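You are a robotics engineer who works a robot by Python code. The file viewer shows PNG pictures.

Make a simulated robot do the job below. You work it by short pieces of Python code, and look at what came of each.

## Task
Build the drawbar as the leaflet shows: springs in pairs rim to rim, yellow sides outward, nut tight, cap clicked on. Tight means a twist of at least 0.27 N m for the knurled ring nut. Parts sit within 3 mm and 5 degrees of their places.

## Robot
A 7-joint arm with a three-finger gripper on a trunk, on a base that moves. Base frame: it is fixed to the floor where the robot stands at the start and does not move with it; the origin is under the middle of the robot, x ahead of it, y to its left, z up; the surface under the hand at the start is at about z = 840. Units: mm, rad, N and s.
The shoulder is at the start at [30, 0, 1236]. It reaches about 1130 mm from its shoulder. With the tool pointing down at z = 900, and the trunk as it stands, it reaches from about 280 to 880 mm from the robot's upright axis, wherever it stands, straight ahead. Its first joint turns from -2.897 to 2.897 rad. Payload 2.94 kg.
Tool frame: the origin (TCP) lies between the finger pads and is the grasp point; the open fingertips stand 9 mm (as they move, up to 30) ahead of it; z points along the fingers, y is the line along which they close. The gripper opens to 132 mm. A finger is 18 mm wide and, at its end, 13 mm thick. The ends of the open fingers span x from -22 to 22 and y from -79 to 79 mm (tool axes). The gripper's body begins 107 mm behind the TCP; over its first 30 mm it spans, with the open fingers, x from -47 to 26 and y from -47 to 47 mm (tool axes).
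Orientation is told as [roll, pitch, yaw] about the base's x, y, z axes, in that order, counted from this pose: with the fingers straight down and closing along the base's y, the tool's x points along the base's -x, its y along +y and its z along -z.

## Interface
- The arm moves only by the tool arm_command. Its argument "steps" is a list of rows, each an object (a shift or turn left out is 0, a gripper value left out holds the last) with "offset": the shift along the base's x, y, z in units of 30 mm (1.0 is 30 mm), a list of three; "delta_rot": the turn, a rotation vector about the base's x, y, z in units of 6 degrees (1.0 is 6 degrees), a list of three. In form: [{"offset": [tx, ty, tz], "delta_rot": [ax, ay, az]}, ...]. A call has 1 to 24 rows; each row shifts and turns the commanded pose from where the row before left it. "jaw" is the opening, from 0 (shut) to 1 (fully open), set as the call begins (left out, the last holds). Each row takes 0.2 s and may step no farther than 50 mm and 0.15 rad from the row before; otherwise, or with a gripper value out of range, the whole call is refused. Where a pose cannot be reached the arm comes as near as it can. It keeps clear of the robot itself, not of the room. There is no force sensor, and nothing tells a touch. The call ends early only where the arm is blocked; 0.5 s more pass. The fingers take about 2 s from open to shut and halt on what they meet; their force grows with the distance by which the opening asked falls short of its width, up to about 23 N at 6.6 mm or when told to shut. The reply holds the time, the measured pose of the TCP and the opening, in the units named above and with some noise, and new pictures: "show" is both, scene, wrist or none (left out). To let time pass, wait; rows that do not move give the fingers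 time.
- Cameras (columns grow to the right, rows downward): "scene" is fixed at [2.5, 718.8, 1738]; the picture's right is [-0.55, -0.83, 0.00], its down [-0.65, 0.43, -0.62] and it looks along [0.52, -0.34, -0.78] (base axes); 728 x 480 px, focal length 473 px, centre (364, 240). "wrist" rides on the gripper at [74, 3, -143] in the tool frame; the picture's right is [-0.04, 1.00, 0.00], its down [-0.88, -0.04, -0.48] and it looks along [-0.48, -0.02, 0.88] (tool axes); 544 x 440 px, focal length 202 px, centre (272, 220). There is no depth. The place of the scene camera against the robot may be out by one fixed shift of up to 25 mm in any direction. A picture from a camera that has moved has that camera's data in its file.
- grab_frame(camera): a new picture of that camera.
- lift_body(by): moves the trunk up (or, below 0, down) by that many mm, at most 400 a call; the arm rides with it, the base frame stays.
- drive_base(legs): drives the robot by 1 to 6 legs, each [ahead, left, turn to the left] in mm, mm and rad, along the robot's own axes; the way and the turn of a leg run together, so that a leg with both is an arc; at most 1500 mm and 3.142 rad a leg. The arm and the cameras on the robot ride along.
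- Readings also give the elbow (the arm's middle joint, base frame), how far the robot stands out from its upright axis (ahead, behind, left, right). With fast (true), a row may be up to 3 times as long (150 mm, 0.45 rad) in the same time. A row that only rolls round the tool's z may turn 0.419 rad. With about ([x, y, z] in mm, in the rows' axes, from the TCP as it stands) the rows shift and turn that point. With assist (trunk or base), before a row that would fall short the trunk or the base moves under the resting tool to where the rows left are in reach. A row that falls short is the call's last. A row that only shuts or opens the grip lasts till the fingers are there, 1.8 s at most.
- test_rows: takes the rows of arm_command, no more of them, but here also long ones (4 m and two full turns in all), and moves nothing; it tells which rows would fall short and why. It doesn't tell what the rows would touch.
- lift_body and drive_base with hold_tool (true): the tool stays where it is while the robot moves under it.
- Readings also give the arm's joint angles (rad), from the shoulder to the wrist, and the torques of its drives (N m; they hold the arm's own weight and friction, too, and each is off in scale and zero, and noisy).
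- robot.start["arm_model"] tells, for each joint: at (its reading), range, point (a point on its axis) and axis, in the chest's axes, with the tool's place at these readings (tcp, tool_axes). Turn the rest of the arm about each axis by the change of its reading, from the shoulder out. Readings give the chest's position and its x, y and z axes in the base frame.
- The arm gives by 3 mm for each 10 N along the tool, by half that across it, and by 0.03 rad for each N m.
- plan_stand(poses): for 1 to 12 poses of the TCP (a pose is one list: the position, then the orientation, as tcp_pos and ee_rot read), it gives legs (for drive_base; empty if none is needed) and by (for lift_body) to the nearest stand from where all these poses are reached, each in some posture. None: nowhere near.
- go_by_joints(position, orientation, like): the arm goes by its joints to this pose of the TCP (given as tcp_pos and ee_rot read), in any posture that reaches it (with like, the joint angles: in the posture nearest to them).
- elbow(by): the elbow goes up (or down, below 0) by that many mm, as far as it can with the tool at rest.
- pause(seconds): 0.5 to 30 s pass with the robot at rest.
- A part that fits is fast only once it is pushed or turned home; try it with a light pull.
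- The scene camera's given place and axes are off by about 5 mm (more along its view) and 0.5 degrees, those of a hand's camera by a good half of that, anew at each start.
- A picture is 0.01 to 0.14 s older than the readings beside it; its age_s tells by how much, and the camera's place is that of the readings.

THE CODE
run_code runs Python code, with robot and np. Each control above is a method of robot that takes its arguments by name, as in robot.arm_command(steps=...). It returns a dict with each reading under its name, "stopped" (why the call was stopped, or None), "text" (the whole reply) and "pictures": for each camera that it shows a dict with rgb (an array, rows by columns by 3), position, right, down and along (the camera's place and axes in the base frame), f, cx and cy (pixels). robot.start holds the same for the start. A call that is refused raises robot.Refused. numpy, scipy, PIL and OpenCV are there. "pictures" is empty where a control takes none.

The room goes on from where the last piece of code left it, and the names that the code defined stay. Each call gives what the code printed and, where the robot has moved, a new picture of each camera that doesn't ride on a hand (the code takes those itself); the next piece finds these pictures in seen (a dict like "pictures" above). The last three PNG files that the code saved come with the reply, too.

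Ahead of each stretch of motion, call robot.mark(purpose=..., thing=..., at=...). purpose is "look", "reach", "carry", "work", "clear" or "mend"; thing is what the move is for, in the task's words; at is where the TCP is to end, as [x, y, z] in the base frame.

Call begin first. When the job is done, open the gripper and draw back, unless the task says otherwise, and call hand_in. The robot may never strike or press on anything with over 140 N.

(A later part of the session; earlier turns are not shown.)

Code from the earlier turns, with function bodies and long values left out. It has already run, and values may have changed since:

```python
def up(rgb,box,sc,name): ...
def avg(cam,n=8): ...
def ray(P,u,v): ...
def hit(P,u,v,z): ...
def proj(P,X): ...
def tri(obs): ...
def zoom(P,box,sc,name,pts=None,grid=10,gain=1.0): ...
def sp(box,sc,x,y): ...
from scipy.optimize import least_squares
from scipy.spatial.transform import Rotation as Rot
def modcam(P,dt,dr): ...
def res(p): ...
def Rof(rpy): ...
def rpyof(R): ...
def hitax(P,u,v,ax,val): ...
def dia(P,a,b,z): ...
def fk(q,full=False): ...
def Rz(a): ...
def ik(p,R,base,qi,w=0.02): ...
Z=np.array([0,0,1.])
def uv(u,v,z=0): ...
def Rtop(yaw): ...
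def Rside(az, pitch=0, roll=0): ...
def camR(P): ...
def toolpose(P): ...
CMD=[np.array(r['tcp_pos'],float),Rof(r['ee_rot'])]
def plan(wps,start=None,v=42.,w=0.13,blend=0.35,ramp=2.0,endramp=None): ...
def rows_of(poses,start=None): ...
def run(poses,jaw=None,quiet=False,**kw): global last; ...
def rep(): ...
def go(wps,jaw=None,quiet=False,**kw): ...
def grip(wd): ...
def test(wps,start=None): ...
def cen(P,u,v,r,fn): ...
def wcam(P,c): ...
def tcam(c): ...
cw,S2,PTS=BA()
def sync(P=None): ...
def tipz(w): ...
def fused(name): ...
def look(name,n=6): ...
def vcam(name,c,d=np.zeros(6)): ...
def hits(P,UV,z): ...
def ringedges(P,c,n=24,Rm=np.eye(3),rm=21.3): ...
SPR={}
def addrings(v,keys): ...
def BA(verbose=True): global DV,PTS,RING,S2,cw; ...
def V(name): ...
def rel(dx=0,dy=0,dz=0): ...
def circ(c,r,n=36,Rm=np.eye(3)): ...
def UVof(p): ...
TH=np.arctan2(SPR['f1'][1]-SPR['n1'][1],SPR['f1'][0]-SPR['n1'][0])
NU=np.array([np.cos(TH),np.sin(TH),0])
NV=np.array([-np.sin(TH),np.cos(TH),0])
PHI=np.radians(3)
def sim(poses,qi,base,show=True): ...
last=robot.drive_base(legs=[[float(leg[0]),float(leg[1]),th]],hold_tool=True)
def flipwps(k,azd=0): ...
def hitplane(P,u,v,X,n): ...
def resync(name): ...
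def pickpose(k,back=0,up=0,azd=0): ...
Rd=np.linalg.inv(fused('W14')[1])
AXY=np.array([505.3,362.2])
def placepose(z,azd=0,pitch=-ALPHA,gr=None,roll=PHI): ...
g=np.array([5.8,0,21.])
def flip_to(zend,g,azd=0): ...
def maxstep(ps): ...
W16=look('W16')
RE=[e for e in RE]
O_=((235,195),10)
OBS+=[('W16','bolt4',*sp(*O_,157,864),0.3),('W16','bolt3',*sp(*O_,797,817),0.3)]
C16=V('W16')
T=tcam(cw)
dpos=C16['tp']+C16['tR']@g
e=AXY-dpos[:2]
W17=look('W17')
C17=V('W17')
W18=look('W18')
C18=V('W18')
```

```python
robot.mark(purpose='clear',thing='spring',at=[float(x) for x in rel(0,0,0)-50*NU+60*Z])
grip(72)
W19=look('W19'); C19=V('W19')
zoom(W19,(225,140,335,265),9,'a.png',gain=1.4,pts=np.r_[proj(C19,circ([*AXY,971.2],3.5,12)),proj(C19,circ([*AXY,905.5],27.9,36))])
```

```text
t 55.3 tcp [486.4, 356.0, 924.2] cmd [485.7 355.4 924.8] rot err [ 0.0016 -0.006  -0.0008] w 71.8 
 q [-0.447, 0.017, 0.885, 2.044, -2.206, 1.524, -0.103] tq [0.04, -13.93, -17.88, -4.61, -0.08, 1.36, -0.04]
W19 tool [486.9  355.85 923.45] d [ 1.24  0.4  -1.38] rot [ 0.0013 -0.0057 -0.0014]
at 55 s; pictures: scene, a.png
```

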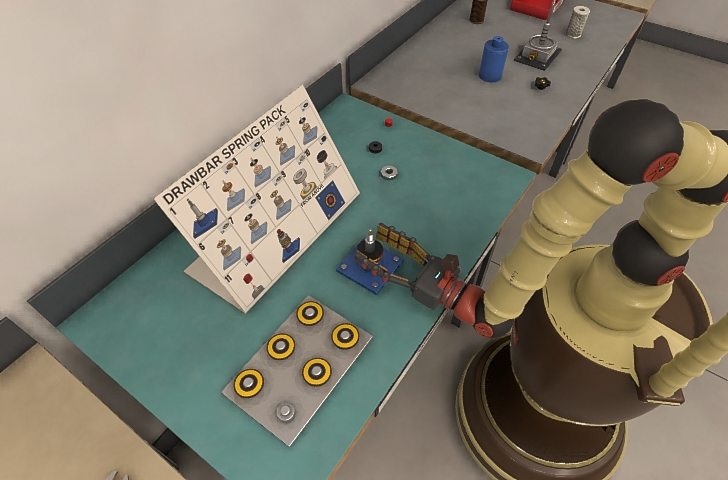

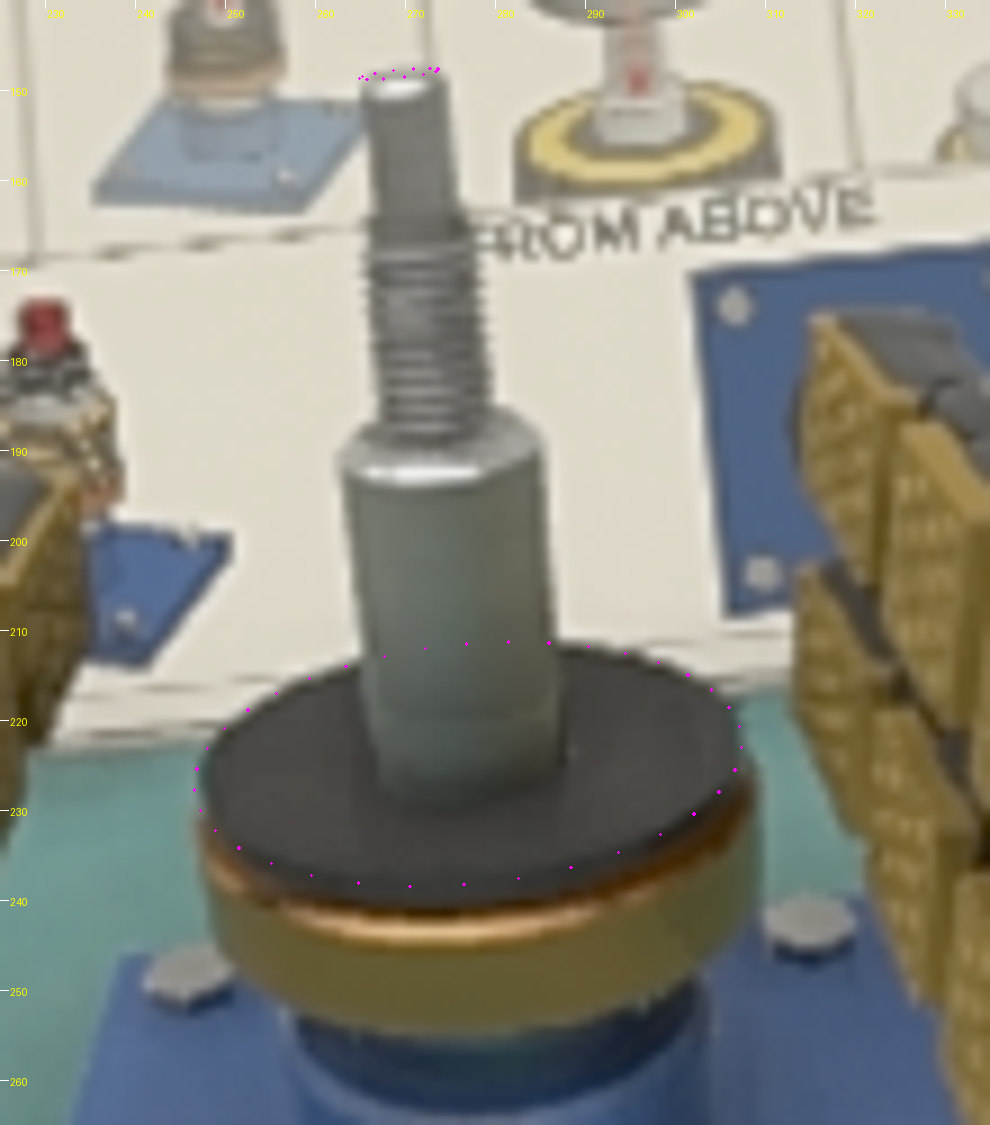

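```python
def handpts(w_):
    P=[]; t=tipz(w_)
    for zz in (t,t-15,t-30,t-55,t-80):
        for yy in (w_/2,w_/2+(13 if zz==t else 22)):
            for xx in (-22,0,22): P.append([xx,yy,zz])
            for xx in (-9,9): P.append([xx,-yy,zz])
    for zz in (-107,-140,-170):
        for xx in (-47,0,26):
            for yy in (-47,0,47): P.append([xx,yy,zz])
    for a in (-22,22):
        for b_ in (-22,22):
            for c_ in (-28,14): P.append([80+a,b_,-148+c_])
    for a in np.arange(8)*np.pi/4:
        for zz in (-220,-268): P.append([48*np.cos(a),48*np.sin(a),zz])
    return np.array(P,float)
def clear(ps,w_,start=None):
    H=handpts(w_); res={}; prev=start or CMD
    for i,(p,R) in enumerate(ps):
      for s in (0.5,1):
        pp_=prev[0]+(p-prev[0])*s; RR=Rot.from_rotvec(Rot.from_matrix(R@prev[1].T).as_rotvec()*s).as_matrix()@prev[1]
        X=H@RR.T+pp_; u=X@NU; v=X@NV; z=X[:,2]; rr=np.linalg.norm(X[:,:2]-AXY,axis=1)
        def cyl(rr,r0,z1): return np.hypot(np.clip(rr-r0,0,None),np.clip(z-z1,0,None))
        d=dict(table=np.hypot(np.clip(410-u,0,None),np.clip(z-841,0,None)).min(),
               bar=np.minimum(np.minimum(cyl(rr,10,940),cyl(rr,6,972)),cyl(rr,29,STACK)).min(),
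               pegs=min(cyl(np.linalg.norm(X[:,:2]-SPR[k][:2],axis=1),28,871).min() for k in SPR),
               leaf=np.sqrt(np.clip((748+(np.clip(z,841,1100)-841)*0.72-u)*0.81,0,None)**2+np.clip(-20-v,0,None)**2+np.clip(v-410,0,None)**2+np.clip(z-1100,0,None)**2).min())
        for k,x in d.items():
            if k not in res or x<res[k][0]: res[k]=(round(float(x),1),i)
      prev=(p,R)
    print(res)
STACK=906
BASE=(132,-76,0.856,982)
YT=0.95
def toppose(k,up=0,yaw=YT): return np.r_[SPR[k][:2],863.7+24.5+up],Rtop(yaw)
def to_far(k):
    a=(rel(0,0,80)-20*NU,None); b=toppose(k,45)
    m=toppose(k,125)[0]-35*NU-15*NV
    Rm=Rot.from_rotvec(Rot.from_matrix(b[1]@CMD[1].T).as_rotvec()*0.8).as_matrix()@CMD[1]
    return [a,(m,Rm),b]
ps=plan(to_far('f3'),w=0.145,ramp=1.5); print(maxstep(ps)); clear(ps,72)
Qs=sim(ps,last['joint angles'],BASE)
print(robot.test_rows(steps=rows_of(ps[:24]))['text'])
```

```text
(np.float64(32.143566637359015), np.float64(0.1417378087813624))
{'table': (30.5, 0), 'bar': (6.4, 0), 'pegs': (35.8, 22), 'leaf': (128.3, 22)}
23 rows; end [-0.4   0.87  0.56  0.04 -0.    1.67  0.31] 
 min [-0.67  0.01  0.13  0.03 -2.2   1.42 -0.28] 
 max [-0.4   1.1   0.6   2.24 -0.    1.98  0.31] 
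 maxstep [0.06 0.18 0.28 0.26 0.16 0.1  0.11] err 0.0
every row is in reach
at 55 s; pictures: scene
```

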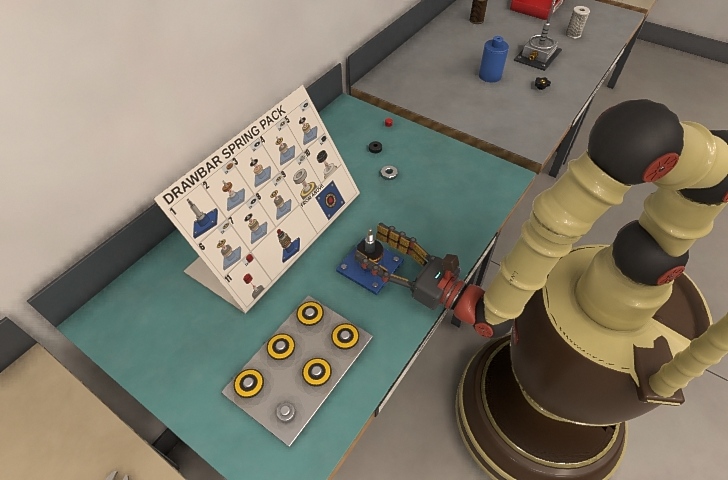

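```python
def to_far(k):
    a=(rel(0,0,85)-20*NU,None); b=toppose(k,40)
    m=toppose(k,110)[0]-25*NU-10*NV
    Rm=Rot.from_rotvec(Rot.from_matrix(b[1]@CMD[1].T).as_rotvec()*0.85).as_matrix()@CMD[1]
    return [a,(m,Rm),b]
ps=plan(to_far('f1'),w=0.145,ramp=1.5); print(maxstep(ps)); clear(ps[1:],72,start=list(ps[0]))
Qs=sim(ps,last['joint angles'],BASE)
t=robot.test_rows(steps=rows_of(ps[:24]))['text']; print(t)
if t.startswith('every') and len(ps)<=24:
    robot.mark(purpose='reach',thing='spring',at=[float(x) for x in toppose('f1')[0]])
    run(ps); W20=look('W20'); C20=V('W20')
    zoom(W20,(0,0,544,440),2,'a.png',grid=50,pts=proj(C20,circ(SPR['f1'],27.9,24)))
```

```text
(np.float64(34.11361944404361), np.float64(0.14227852928893892))
{'table': (52.5, 0), 'bar': (11.0, 4), 'pegs': (31.0, 21), 'leaf': (104.7, 21)}
23 rows; end [-0.23  0.32  0.6   1.01 -0.    1.22  0.14] 
 min [-0.61 -0.01  0.6   0.92 -2.2   1.22 -0.2 ] 
 max [-0.23  0.32  0.6   2.24 -0.    1.56  0.14] 
 maxstep [0.04 0.11 0.   0.1  0.15 0.09 0.08] err 0.0
every row is in reach
t 60.4 tcp [465.7, 540.3, 926.8] cmd [464.3 539.5 928.2] rot err [ 0.0019 -0.0026  0.002 ] w 71.8 
 q [-0.229, 0.377, 0.41, 1.159, 0.0, 1.189, 0.133] tq [0.99, -24.73, -23.73, -14.72, 0.16, -0.32, -0.02]
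W20 tool [466.26 540.28 926.64] d [ 1.96  0.75 -1.56] rot [ 0.0009 -0.0022  0.0028]
at 60 s; pictures: scene, a.png
```

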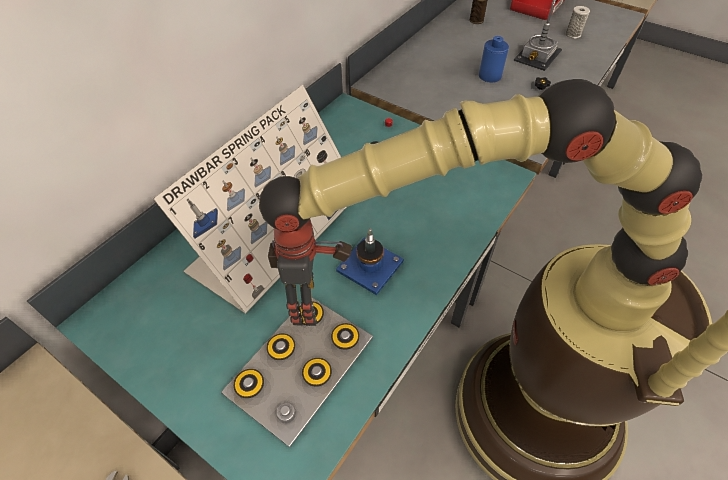

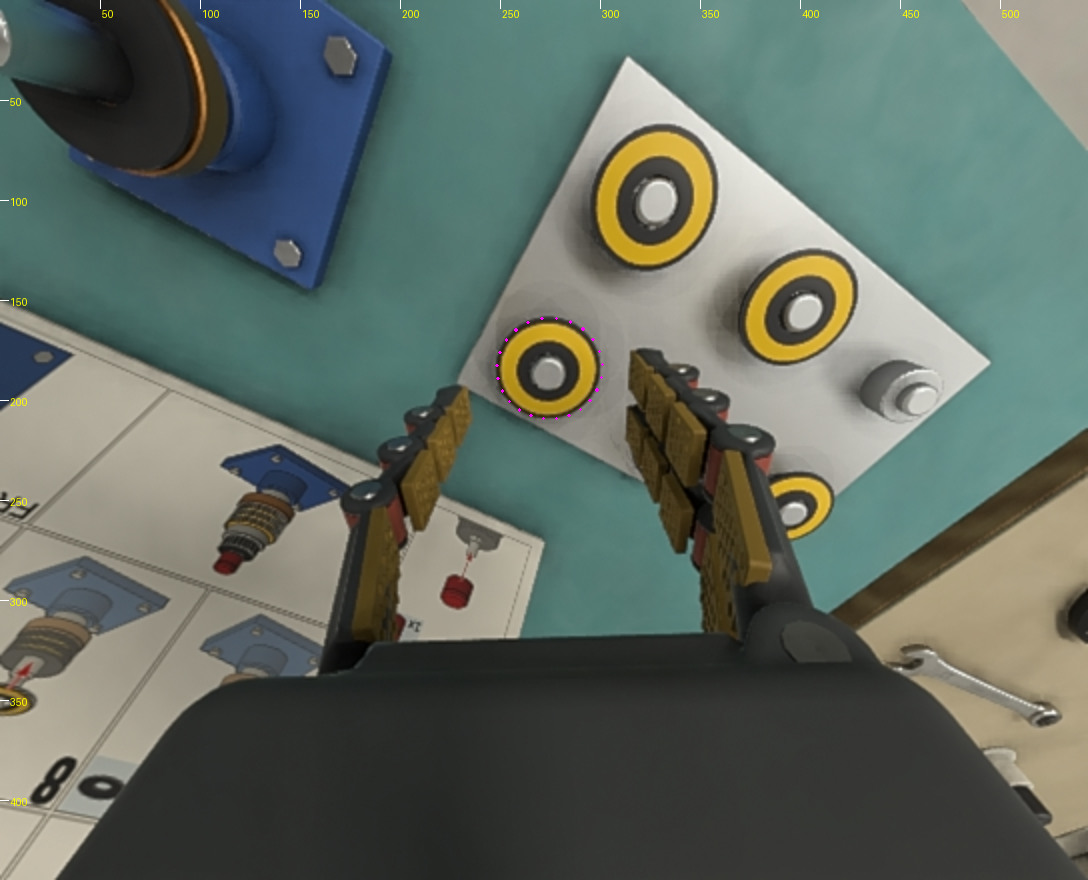

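```python
addrings('W20',['f1','n1','n2']); BA(False); resync('W20'); print(SPR['f1'])
go([toppose('f1',12),toppose('f1',0)],v=16,ramp=1,endramp=2)
grip(46)
W21=look('W21'); C21=V('W21'); T=tcam(cw)
def fitdisc(P,c0,fix_tilt=False):
    # disc pose in the tool frame from its yellow ring
    Tc=dict(tcam(cw),rgb=P['rgb']); o,i=ringedges(Tc,c0,n=48)
    def r(x):
        Rm=Rot.from_rotvec([x[3],x[4],0]).as_matrix(); n=Rm@Z; out=[]
        for pts,dz,rad in ((o,0,RING[2]),(i,-RING[1],RING[3])):
            Q=np.array([hitplane(Tc,u,v,x[:3]+n*dz,n) for u,v in pts]); out+=list((np.linalg.norm(Q-x[:3]-n*dz,axis=1)-rad)/0.15)
        return np.r_[out,(x[2]-c0[2])/0.5,x[3:]/0.1]
    f=least_squares(r,np.r_[c0,0,0],loss='soft_l1'); print('disc in tool',f.x[:3].round(2),'tilt deg',np.degrees(f.x[3:]).round(1),len(o)); return f.x
gz=C21['tp'][2]-RING[0]; fd=fitdisc(W21,[0,0,gz])
zoom(W21,(225,150,325,250),10,'a.png',gain=1.3,pts=proj(T,circ(fd[:3],25.5,24)))
```

```text
W20 f1 24; W20 n1 24; W20 n2 24; 
wrist [-1.2721 -0.9592 -0.9842  0.0025 -0.0028  0.0038] [0.3479 0.1848 0.4204 0.0008 0.001  0.0009]
scene [ -3.3952  -9.5781 -20.4704   0.0106   0.0003  -0.0037]
pads [12.86  8.4  25.97  1.07] [81.6, 132.2] [26.   8.8] rms 0.46
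ring [864.91   0.87  25.46  16.3 ] [0.41 0.06 0.04 0.04]
[464.56078972 539.4320363  864.91389061]
t 61.5 tcp [464.1, 539.0, 889.2] cmd [464.6 539.4 888.2] rot err [-0.0056 -0.0009 -0.005 ] w 71.8 
 q [-0.23, 0.386, 0.447, 1.187, -0.002, 1.119, 0.141] tq [-0.26, -24.87, -24.28, -14.01, 0.27, -0.35, -0.02]
t 62.4 tcp [464.4, 539.0, 889.6] cmd [464.6 539.4 888.2] rot err [ 0.0019  0.006  -0.006 ] w 55.2 
 q [-0.227, 0.386, 0.445, 1.187, 0.007, 1.121, 0.134] tq [0.41, -24.54, -24.37, -14.62, 0.19, -0.22, 0.02]
W21 tool [464.35 538.8  888.99] d [-0.21 -0.63  0.79] rot [ 0.0008  0.0054 -0.0055]
disc in tool [-1.73  0.35 25.62] tilt deg [-0.1 -1.5] 41
at 62 s; pictures: scene, a.png
```

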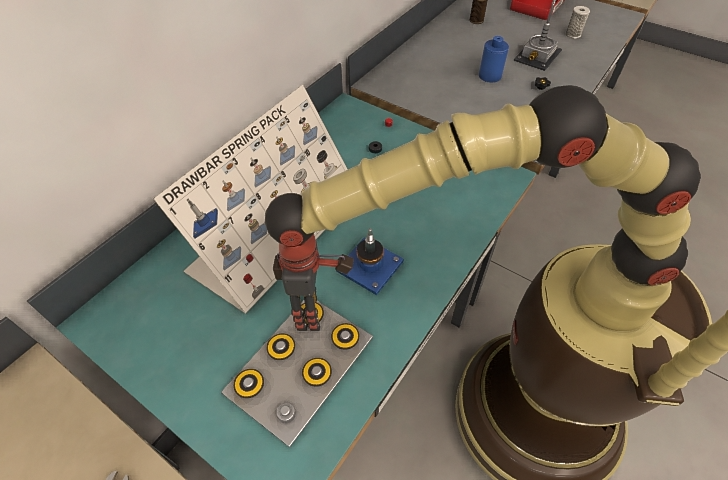

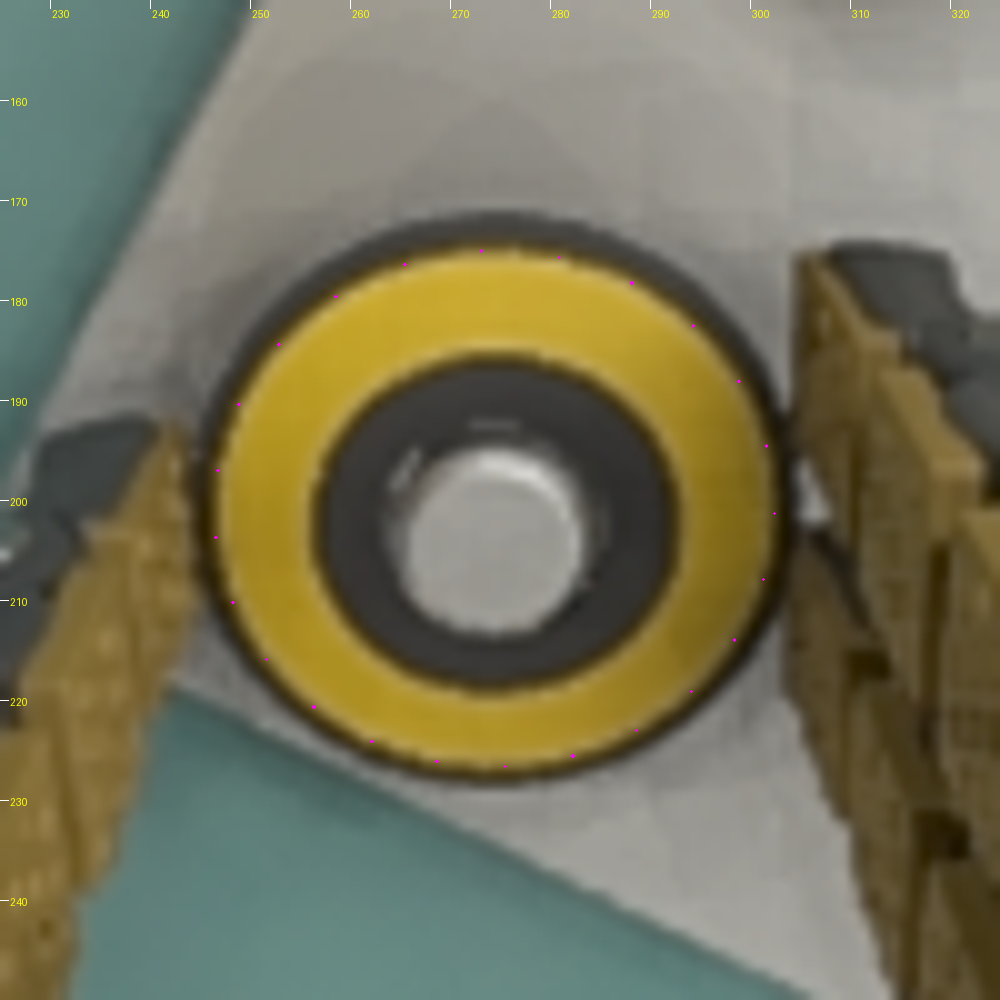

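```python
def fitdisc(P,z0,verbose=True):
    Tc=dict(tcam(cw),rgb=P['rgb']); c0=np.array([-0.5,0.3,z0]); o,i=ringedges(Tc,c0,n=48)
    def r(x):
        Rm=Rot.from_rotvec([x[3],x[4],0]).as_matrix(); n=Rm@Z; out=[]
        for pts,dz,rad in ((o,0,x[5]),(i,-RING[1],x[6])):
            Q=np.array([hitplane(Tc,u,v,x[:3]+n*dz,n) for u,v in pts]); out+=list((np.linalg.norm(Q-x[:3]-n*dz,axis=1)-rad)/0.15)
        return np.r_[out,(x[2]-z0)/0.02,x[3:5]/0.1]
    f=least_squares(r,np.r_[c0,0,0,25.3,16.4],loss='soft_l1')
    if verbose: print('disc in tool',f.x[:3].round(2),'tilt deg',np.degrees(f.x[3:5]).round(1),'radii',f.x[5:].round(2),len(o))
    return f.x
fd=fitdisc(W21,gz)
def top_to_bar(gt,zend,yaw=YT,zpass=1016):
    R=Rtop(yaw); off=(R@gt)[:2]; xy=AXY-off
    p0=CMD[0]; d=np.r_[xy-p0[:2],0]
    return [(rel(0,0,22),None),(np.r_[p0[:2]+0.25*d[:2],zpass-25],None),(np.r_[p0[:2]+0.7*d[:2],zpass+4],R),(np.r_[xy,zpass+4],R),(np.r_[xy,1000],R),(np.r_[xy,zend],R)]
robot.mark(purpose='carry',thing='spring',at=[505,362,935])
ps=plan(top_to_bar(fd[:3],971),v=26,ramp=3,endramp=4,blend=0.3); print(len(ps),maxstep(ps))
for p,R in ps: print((p[:2]-AXY).round(1),p[2].round(1),end=' | ')
```

```text
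disc in tool [-1.14  0.44 24.07] tilt deg [ 0.1 -1. ] radii [25.13 16.54] 40
16 (np.float64(24.92446812849014), np.float64(8.764604861908145e-16))
[-40.7 177.2] 893.0 | [-40.5 176.4] 904.4 | [-39.3 171. ] 921.3 | [-36.6 159.1] 943.0 | [-33.9 147.1] 964.7 | [-31.  134.4] 985.4 | [-26.6 114.6] 997.5 | [-21.4  91.8] 1005.7 | [-16.2  69. ] 1014.0 | [-10.9  45.6] 1019.6 | [-5.4 21.4] 1020.0 | [-1.   1.9] 1015.0 | [-0.3 -1.2] 998.3 | [-0.3 -1.2] 983.8 | [-0.3 -1.2] 974.7 | [-0.3 -1.2] 971.0 |
at 62 s; pictures: none, as the robot has not moved
```

```python
run(ps)
W22=look('W22'); C22=V('W22'); fd=fitdisc(W22,gz); T=tcam(cw)
zoom(W22,(225,150,325,250),10,'a.png',gain=1.3,pts=np.r_[proj(T,circ(fd[:3],25.2,24)),proj(C22,circ([*AXY,971],3.5,12))])
print('disc',C22['tp']+C22['tR']@fd[:3])
```

```text
t 66.0 tcp [504.7, 360.9, 971.4] cmd [505. 361. 971.] rot err [-0.0063  0.0033 -0.005 ] w 55.2 
 q [-0.01, 0.033, 0.476, 1.485, -0.002, 1.152, -0.079] tq [0.08, -17.44, -21.92, -14.03, 0.25, -0.3, 0.03]
W22 tool [504.95 360.84 971.56] d [-0.04 -0.18  0.56] rot [-0.0072  0.0029 -0.004 ]
disc in tool [-1.18  0.45 24.07] tilt deg [-0.2 -0.8] radii [25.19 16.59] 34
disc [505.20953748 361.88404996 947.48031267]
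at 66 s; pictures: scene, a.png
```

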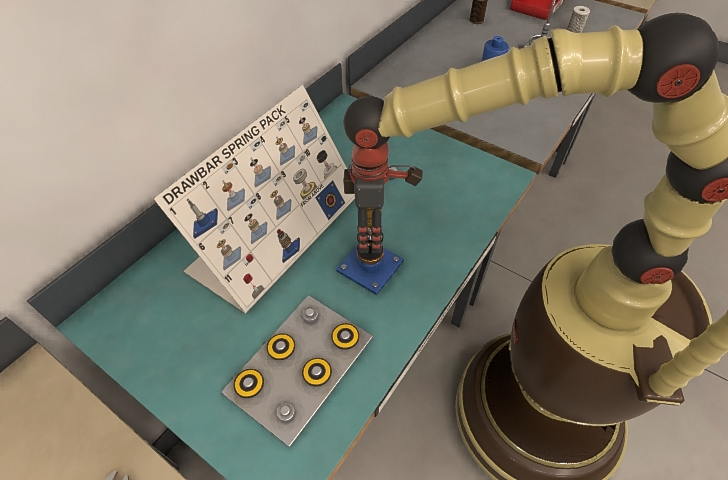

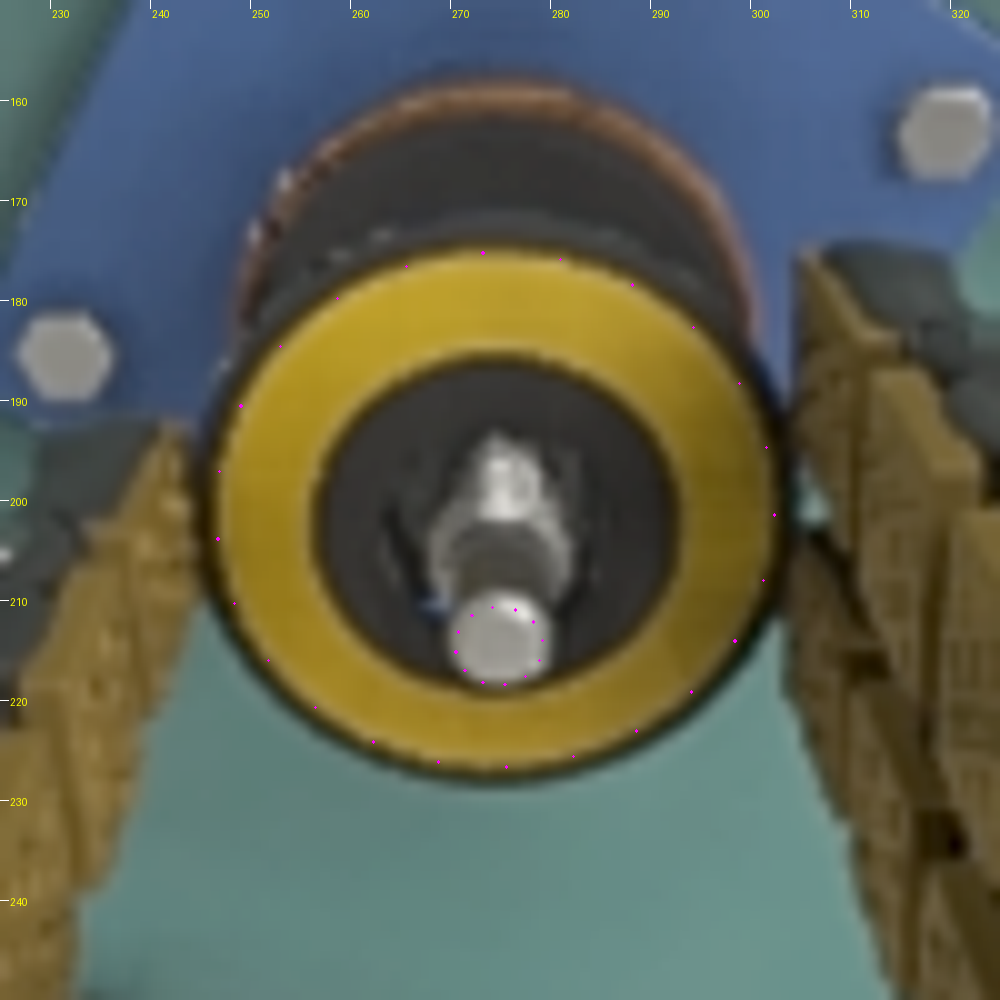

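```python
def slide(ex,ey,dz,prof=(0.08,0.2,0.33,0.5,0.7,0.88,0.97,1.0)):
    p0=CMD[0].copy(); return run([(p0+[ex,ey,dz*s],CMD[1].copy()) for s in prof])
slide(-0.1,0.2,935.8-C22['tp'][2])
W23=look('W23'); C23=V('W23'); fd=fitdisc(W23,gz)
zoom(W23,(225,150,325,260),10,'a.png',gain=1.3,pts=np.r_[proj(T,circ([-1.18,0.45,gz],25.2,24)),proj(C23,circ([*AXY,971],3.5,12))])
```

```text
t 67.9 tcp [504.5, 361.1, 936.8] cmd [504.9 361.2 935.2] rot err [-0.0063  0.0033 -0.005 ] w 55.2 
 q [-0.01, 0.044, 0.511, 1.511, -0.002, 1.08, -0.079] tq [0.71, -16.82, -21.82, -14.18, 0.25, -0.3, -0.07]
W23 tool [505.07 361.93 936.34] d [0.18 0.71 1.1 ] rot [-0.0066  0.0031 -0.0041]
disc in tool [-0.97  0.59 24.07] tilt deg [-1.   1.2] radii [25.26 16.63] 18
at 68 s; pictures: scene, a.png
```

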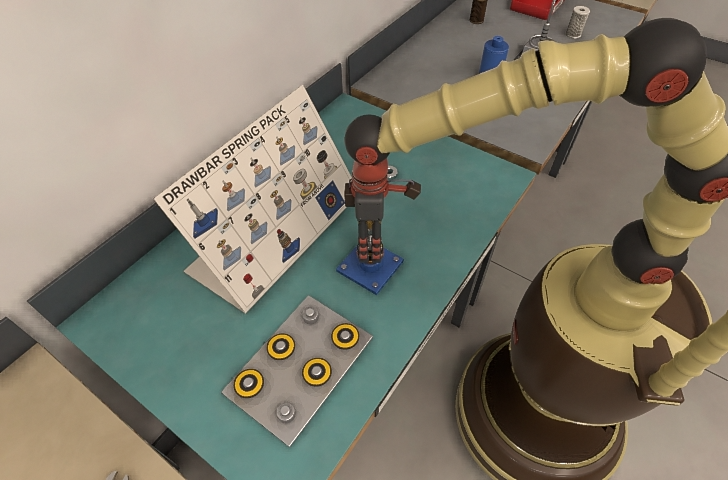

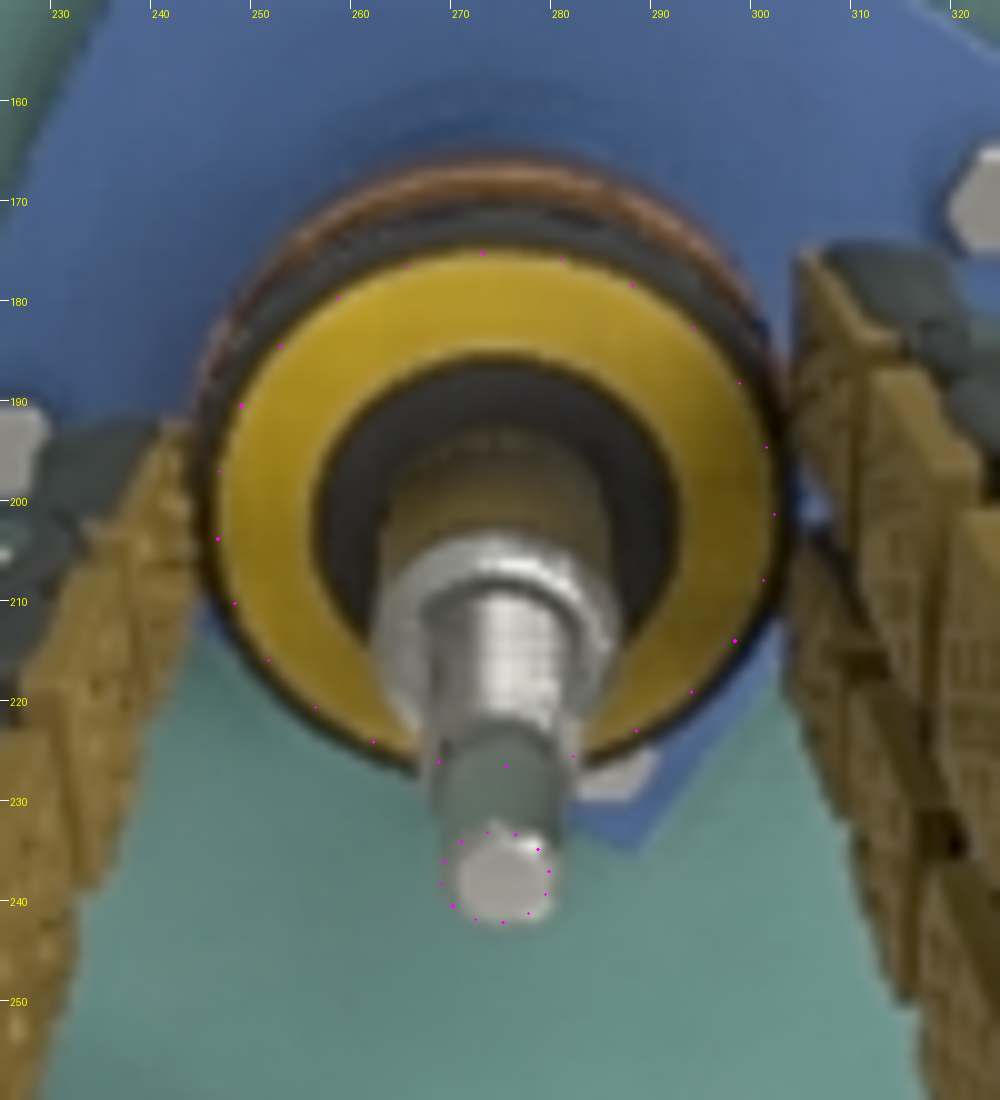

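```python
robot.mark(purpose='clear',thing='spring',at=[505,362,1015])
grip(72); STACK=911
W24=look('W24'); zoom(W24,(225,150,325,260),8,'b.png',gain=1.3)
def to_near(k,azd=0):
    return [(rel(0,0,82),None),pickpose(k,25,70,azd)]
ps=plan(to_near('n2'),w=0.135,ramp=1.5); print(len(ps),maxstep(ps)); clear(ps[1:],72,start=list(ps[0]))
t=robot.test_rows(steps=rows_of(ps+[pickpose('n2')]))['text']; print(t)
if t.startswith('every') and len(ps)<=24:
    robot.mark(purpose='reach',thing='spring',at=[float(x) for x in pickpose('n2')[0]])
    run(ps); W25=look('W25'); C25=V('W25')
    zoom(W25,(220,50,330,130),12,'a.png',gain=1.5,grid=5,pts=proj(C25,circ(np.r_[SPR['n2'][:2],863.7],27.9,24)))
```

```text
t 68.9 tcp [504.9, 361.0, 936.9] cmd [504.9 361.2 935.2] rot err [-0.0063  0.0033 -0.005 ] w 72.1 
 q [-0.01, 0.045, 0.51, 1.51, -0.003, 1.082, -0.079] tq [0.56, -16.97, -21.83, -14.11, 0.17, -0.18, 0.0]
W24 tool [505.44 361.84 936.46] d [0.54 0.61 1.22] rot [-0.0072  0.003  -0.0041]
16 (np.float64(31.791173570019854), np.float64(0.13232319493338268))
{'table': (59.0, 14), 'bar': (6.4, 3), 'pegs': (49.9, 13), 'leaf': (147.0, 0)}
every row is in reach
t 72.6 tcp [303.8, 571.7, 941.1] cmd [305.  574.1 941.5] rot err [0.0033 0.0045 0.0001] w 72.1 
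 q [-0.892, 0.0, 1.227, 1.162, -1.67, 1.393, 2.454] tq [0.5, -18.66, -23.97, -11.7, -1.22, 0.86, 0.06]
W25 tool [303.84 572.46 941.31] d [-1.2  -1.63 -0.21] rot [0.003  0.004  0.0004]
at 73 s; pictures: scene, b.png, a.png
```

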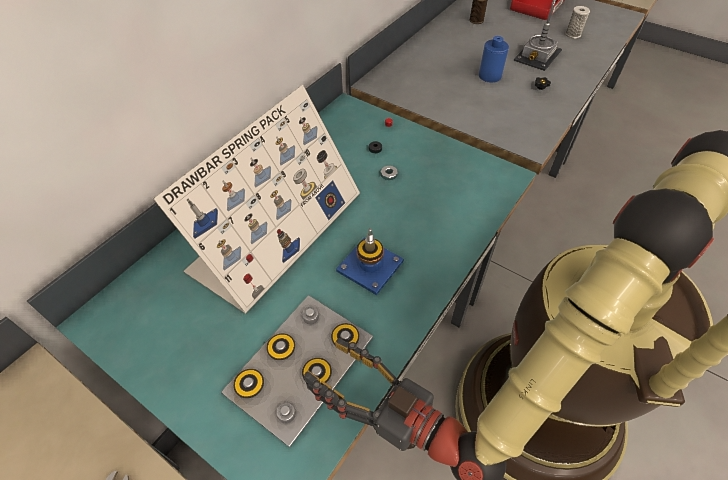

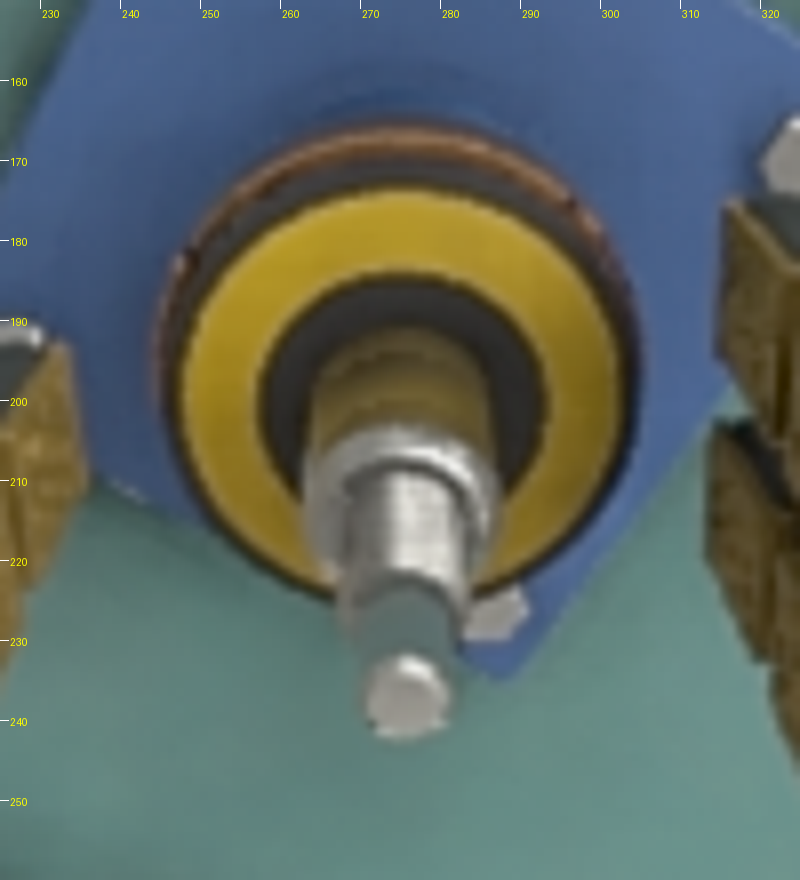

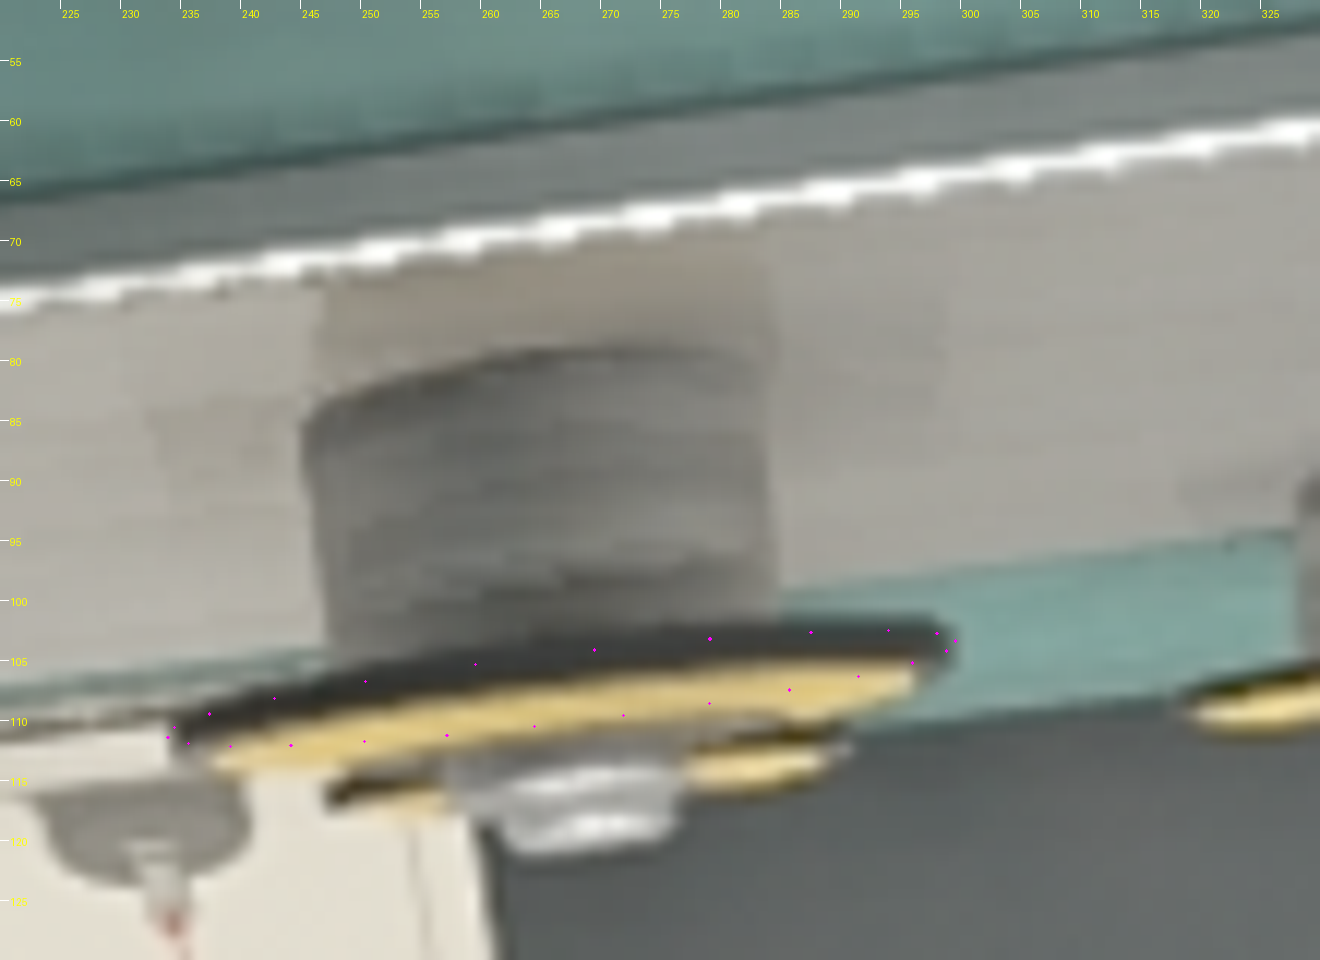

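```python
C=V('W25'); CMD[0]=CMD[0]+0.6*(C['tp']-CMD[0])
go([pickpose('n2',12,14),pickpose('n2',0,0)],v=18,endramp=3)
W26=look('W26'); p,R=fused('W26'); g=R.T@(np.r_[SPR['n2'][:2],863.7]-p); Rd=R.T; print('disc in tool',g)
if 5.2<g[0]<7.6 and abs(g[1])<1.5:
    grip(48)
    if last['gripper_width']>53:
        robot.mark(purpose='carry',thing='spring',at=[float(x) for x in placepose(935)[0]])
        go([(rel(0,0,14),None),(rel(0,0,70),None)],v=18,ramp=3)
        W27=look('W27'); T=tcam(cw); g[1]=0
        zoom(W27,(215,150,335,250),10,'a.png',gain=1.6,pts=proj(T,circ(g,27.9,36,Rd)))
```

```text
t 74.4 tcp [327.5, 582.7, 872.1] cmd [328.4 583.1 871.5] rot err [0.0017 0.0051 0.0042] w 72.1 
 q [-0.846, 0.138, 1.264, 1.082, -1.724, 1.374, 2.55] tq [0.89, -19.89, -23.66, -11.16, -1.01, 1.08, 0.15]
W26 tool [326.9  583.18 872.25] d [-1.47  0.08  0.73] rot [0.002  0.0047 0.0039]
disc in tool [ 7.0199437  -0.75379028 23.40649746]
t 75.9 tcp [327.4, 584.2, 872.1] cmd [328.4 583.1 871.5] rot err [-0.0018  0.0031  0.0043] w 55.0 
 q [-0.845, 0.138, 1.262, 1.082, -1.724, 1.372, 2.548] tq [0.4, -20.6, -23.7, -10.58, -1.0, 1.01, 0.06]
t 77.7 tcp [328.2, 583.9, 944.1] cmd [328.4 583.1 941.5] rot err [-0.002   0.0042  0.0043] w 55.0 
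 q [-0.845, 0.017, 1.216, 1.143, -1.702, 1.358, 2.44] tq [0.64, -19.16, -25.47, -12.6, -1.09, 1.14, 0.03]
W27 tool [328.16 584.62 943.89] d [-0.2   1.52  2.37] rot [-0.0018  0.004   0.0033]
at 78 s; pictures: scene, a.png
```

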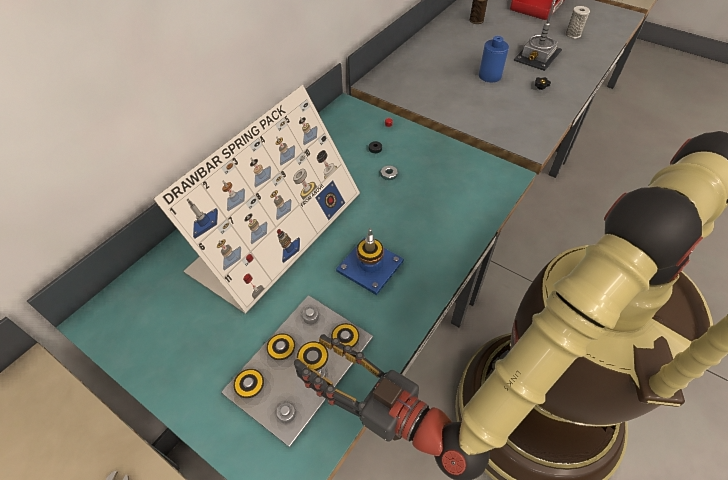

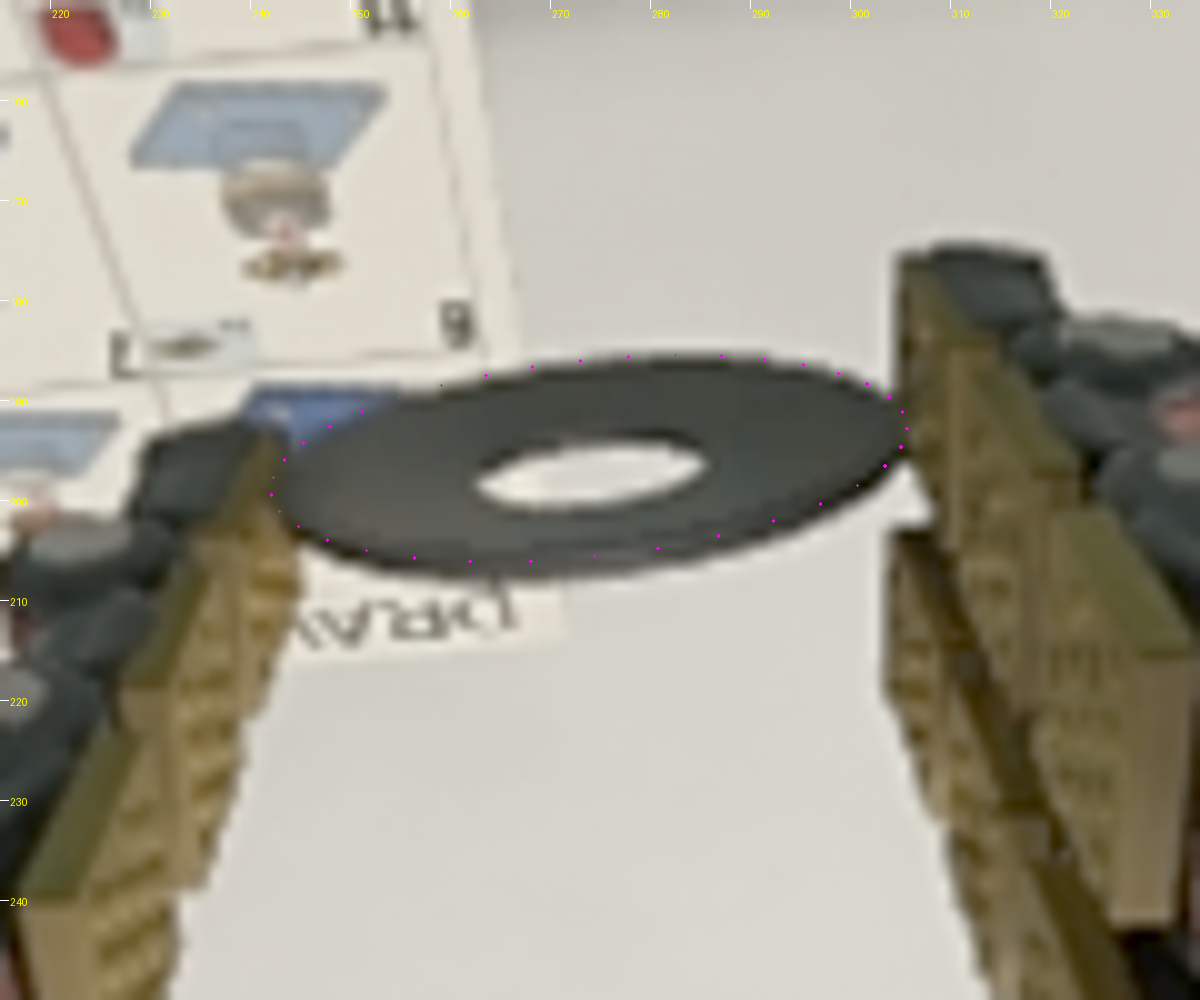

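```python
g=np.array([6.7,0,22.4]); ROLL=np.radians(-1.5)
def flip_to(zend,g,azd=0):
    p1=CMD[0].copy(); p2,Rb=placepose(1018,azd,gr=g,roll=ROLL+0.15)
    pm=(p1+p2)/2; pm[2]=1003; pm-=10*NU
    return [(pm,Rside(TH,0,PHI-np.pi/2)),(p2,Rb),placepose(zend,azd,gr=g,roll=ROLL)]
ps=plan(flip_to(984,g),w=0.147,ramp=1,endramp=2); print(len(ps),maxstep(ps)); clear(ps,55)
t=robot.test_rows(steps=rows_of(ps[:24]))['text']; print(t)
if t.startswith('every') and len(ps)<=24 and maxstep(ps)[1]<0.15:
    run(ps); W28=look('W28'); C28=V('W28'); print('disc',C28['tp']+C28['tR']@g)
    zoom(W28,(235,175,335,305),9,'a.png',gain=1.3,pts=np.r_[proj(T,circ(g,27.9,36,Rd)),proj(C28,circ([*AXY,937.5],10,24)),proj(C28,circ([*AXY,908.3],27.9,36)),proj(C28,PTS['bolt3'])[None],proj(C28,PTS['bolt4'])[None]])
```

```text
24 (np.float64(17.002152609924373), np.float64(0.14497738210312053))
{'table': (32.3, 2), 'bar': (0.0, 19), 'pegs': (48.0, 2), 'leaf': (178.9, 23)}
every row is in reach
t 83.0 tcp [484.2, 355.7, 977.9] cmd [484.9 354.1 975.9] rot err [0.0051 0.0007 0.0012] w 55.0 
 q [-0.452, -0.162, 0.89, 2.061, -2.189, 1.429, -0.305] tq [0.78, -10.93, -19.01, -8.76, -0.37, 1.4, -0.11]
W28 tool [484.88 355.15 977.93] d [-0.    1.02  1.99] rot [ 0.0048 -0.0001 -0.0002]
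disc [505.29620586 363.17642946 986.02849574]
at 83 s; pictures: scene, a.png
```

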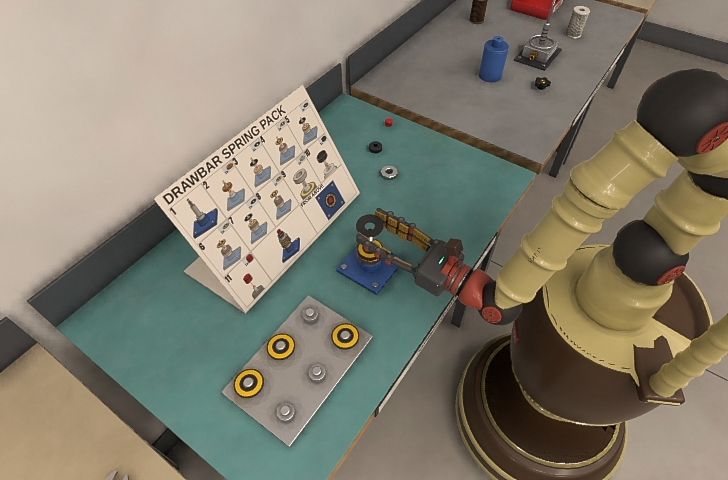

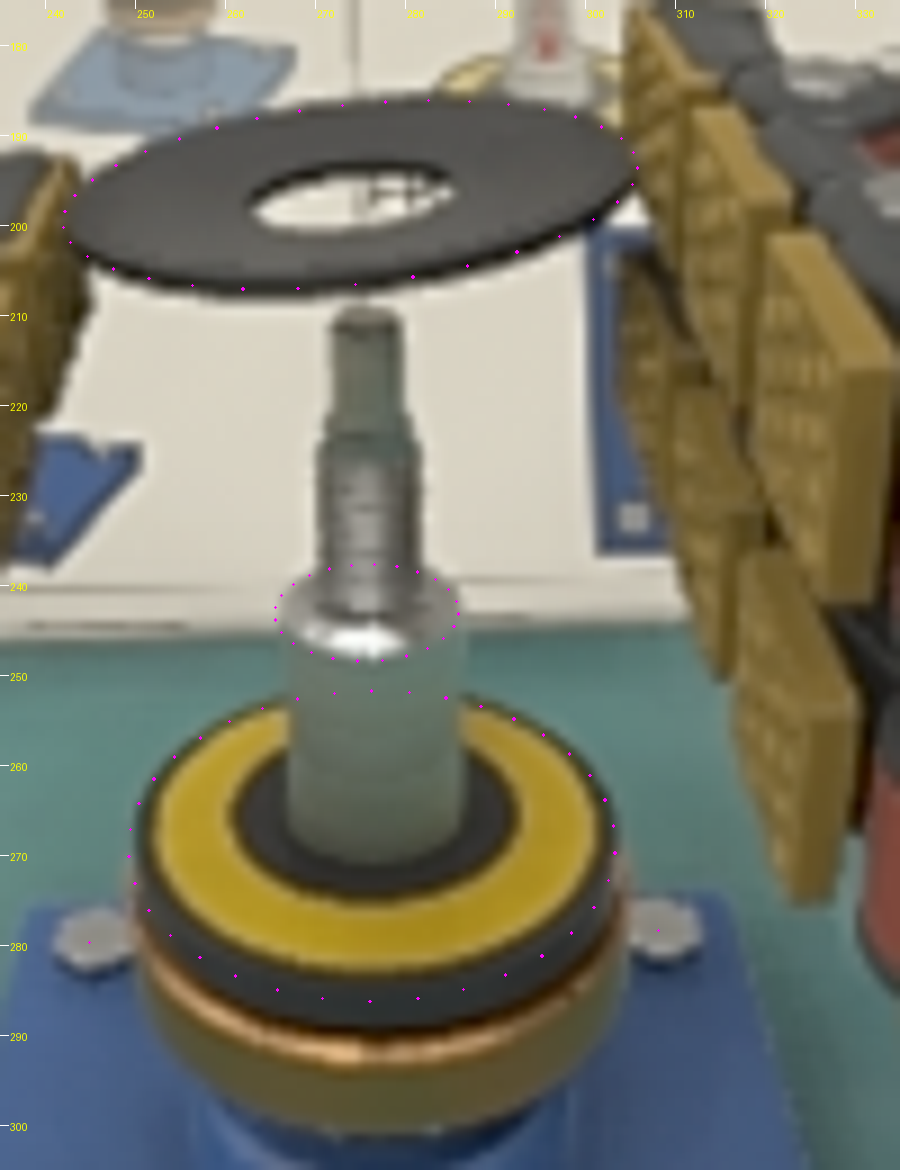

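```python
def fingerdist(p,R,w_):
    # distance from the drawbar's upper part to the finger boxes
    best=1e9
    for z in np.arange(940,971.1,1.0):
        X=R.T@(np.r_[AXY,z]-p); rad=3.7 if z>957.5 else 6
        t=tipz(w_)
        for xc,s in ((12.9,1),(-12.9,1),(0,-1)):
            for z0,z1,th in ((t-22,t,13),(t-85,t-22,21)):
                d=np.array([abs(X[0]-xc)-9.5,abs(X[1]-s*(w_/2+th/2))-th/2,abs(X[2]-(z0+z1)/2)-(z1-z0)/2])
                dd=np.linalg.norm(np.clip(d,0,None))+min(d.max(),0)
                best=min(best,dd-(rad if z<970.5 else rad*0.6))
    return best
def pathdist(ps,w_,dz=0):
    out=[]
    for i in range(len(ps)-1):
        m=1e9
        for s in np.linspace(0,1,6):
            p=ps[i][0]+(ps[i+1][0]-ps[i][0])*s; R=Rot.from_rotvec(Rot.from_matrix(ps[i+1][1]@ps[i][1].T).as_rotvec()*s).as_matrix()@ps[i][1]
            m=min(m,fingerdist(p+[0,0,dz],R,w_))
        out.append(round(m,1))
    return np.array(out)
print(pathdist(ps[14:],55,2))
```

```text
[38.9 30.3 22.   9.7  1.4  3.4 13.3 21.  22. ]
at 83 s; pictures: none, as the robot has not moved
```

```python
dpos=C28['tp']+C28['tR']@g; e=AXY-dpos[:2]+[0.1,-0.15]
go([(rel(e[0],e[1],-10),None),(rel(e[0],e[1],946-dpos[2]),None)],v=14,ramp=1,endramp=2)
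W29=look('W29'); C29=V('W29'); print('disc',C29['tp']+C29['tR']@g)
zoom(W29,(235,155,325,255),11,'a.png',gain=1.4,pts=np.r_[proj(T,circ(g,27.9,36,Rd)),proj(C29,circ([*AXY,971.2],3.5,12)),proj(C29,circ([*AXY,937.5],10,24)),proj(C29,circ([*AXY,909],27.9,36))])
```

```text
t 84.4 tcp [484.8, 355.1, 936.9] cmd [485.  353.  935.9] rot err [ 0.0033 -0.0014 -0.0029] w 55.0 
 q [-0.452, -0.084, 0.956, 2.012, -2.199, 1.485, -0.229] tq [0.35, -11.8, -19.1, -7.04, -0.28, 1.42, -0.07]
W29 tool [485.1  354.77 936.74] d [0.11 1.77 0.82] rot [ 0.0031 -0.0019 -0.0017]
disc [505.51058895 362.78283302 944.85511083]
at 84 s; pictures: scene, a.png
```

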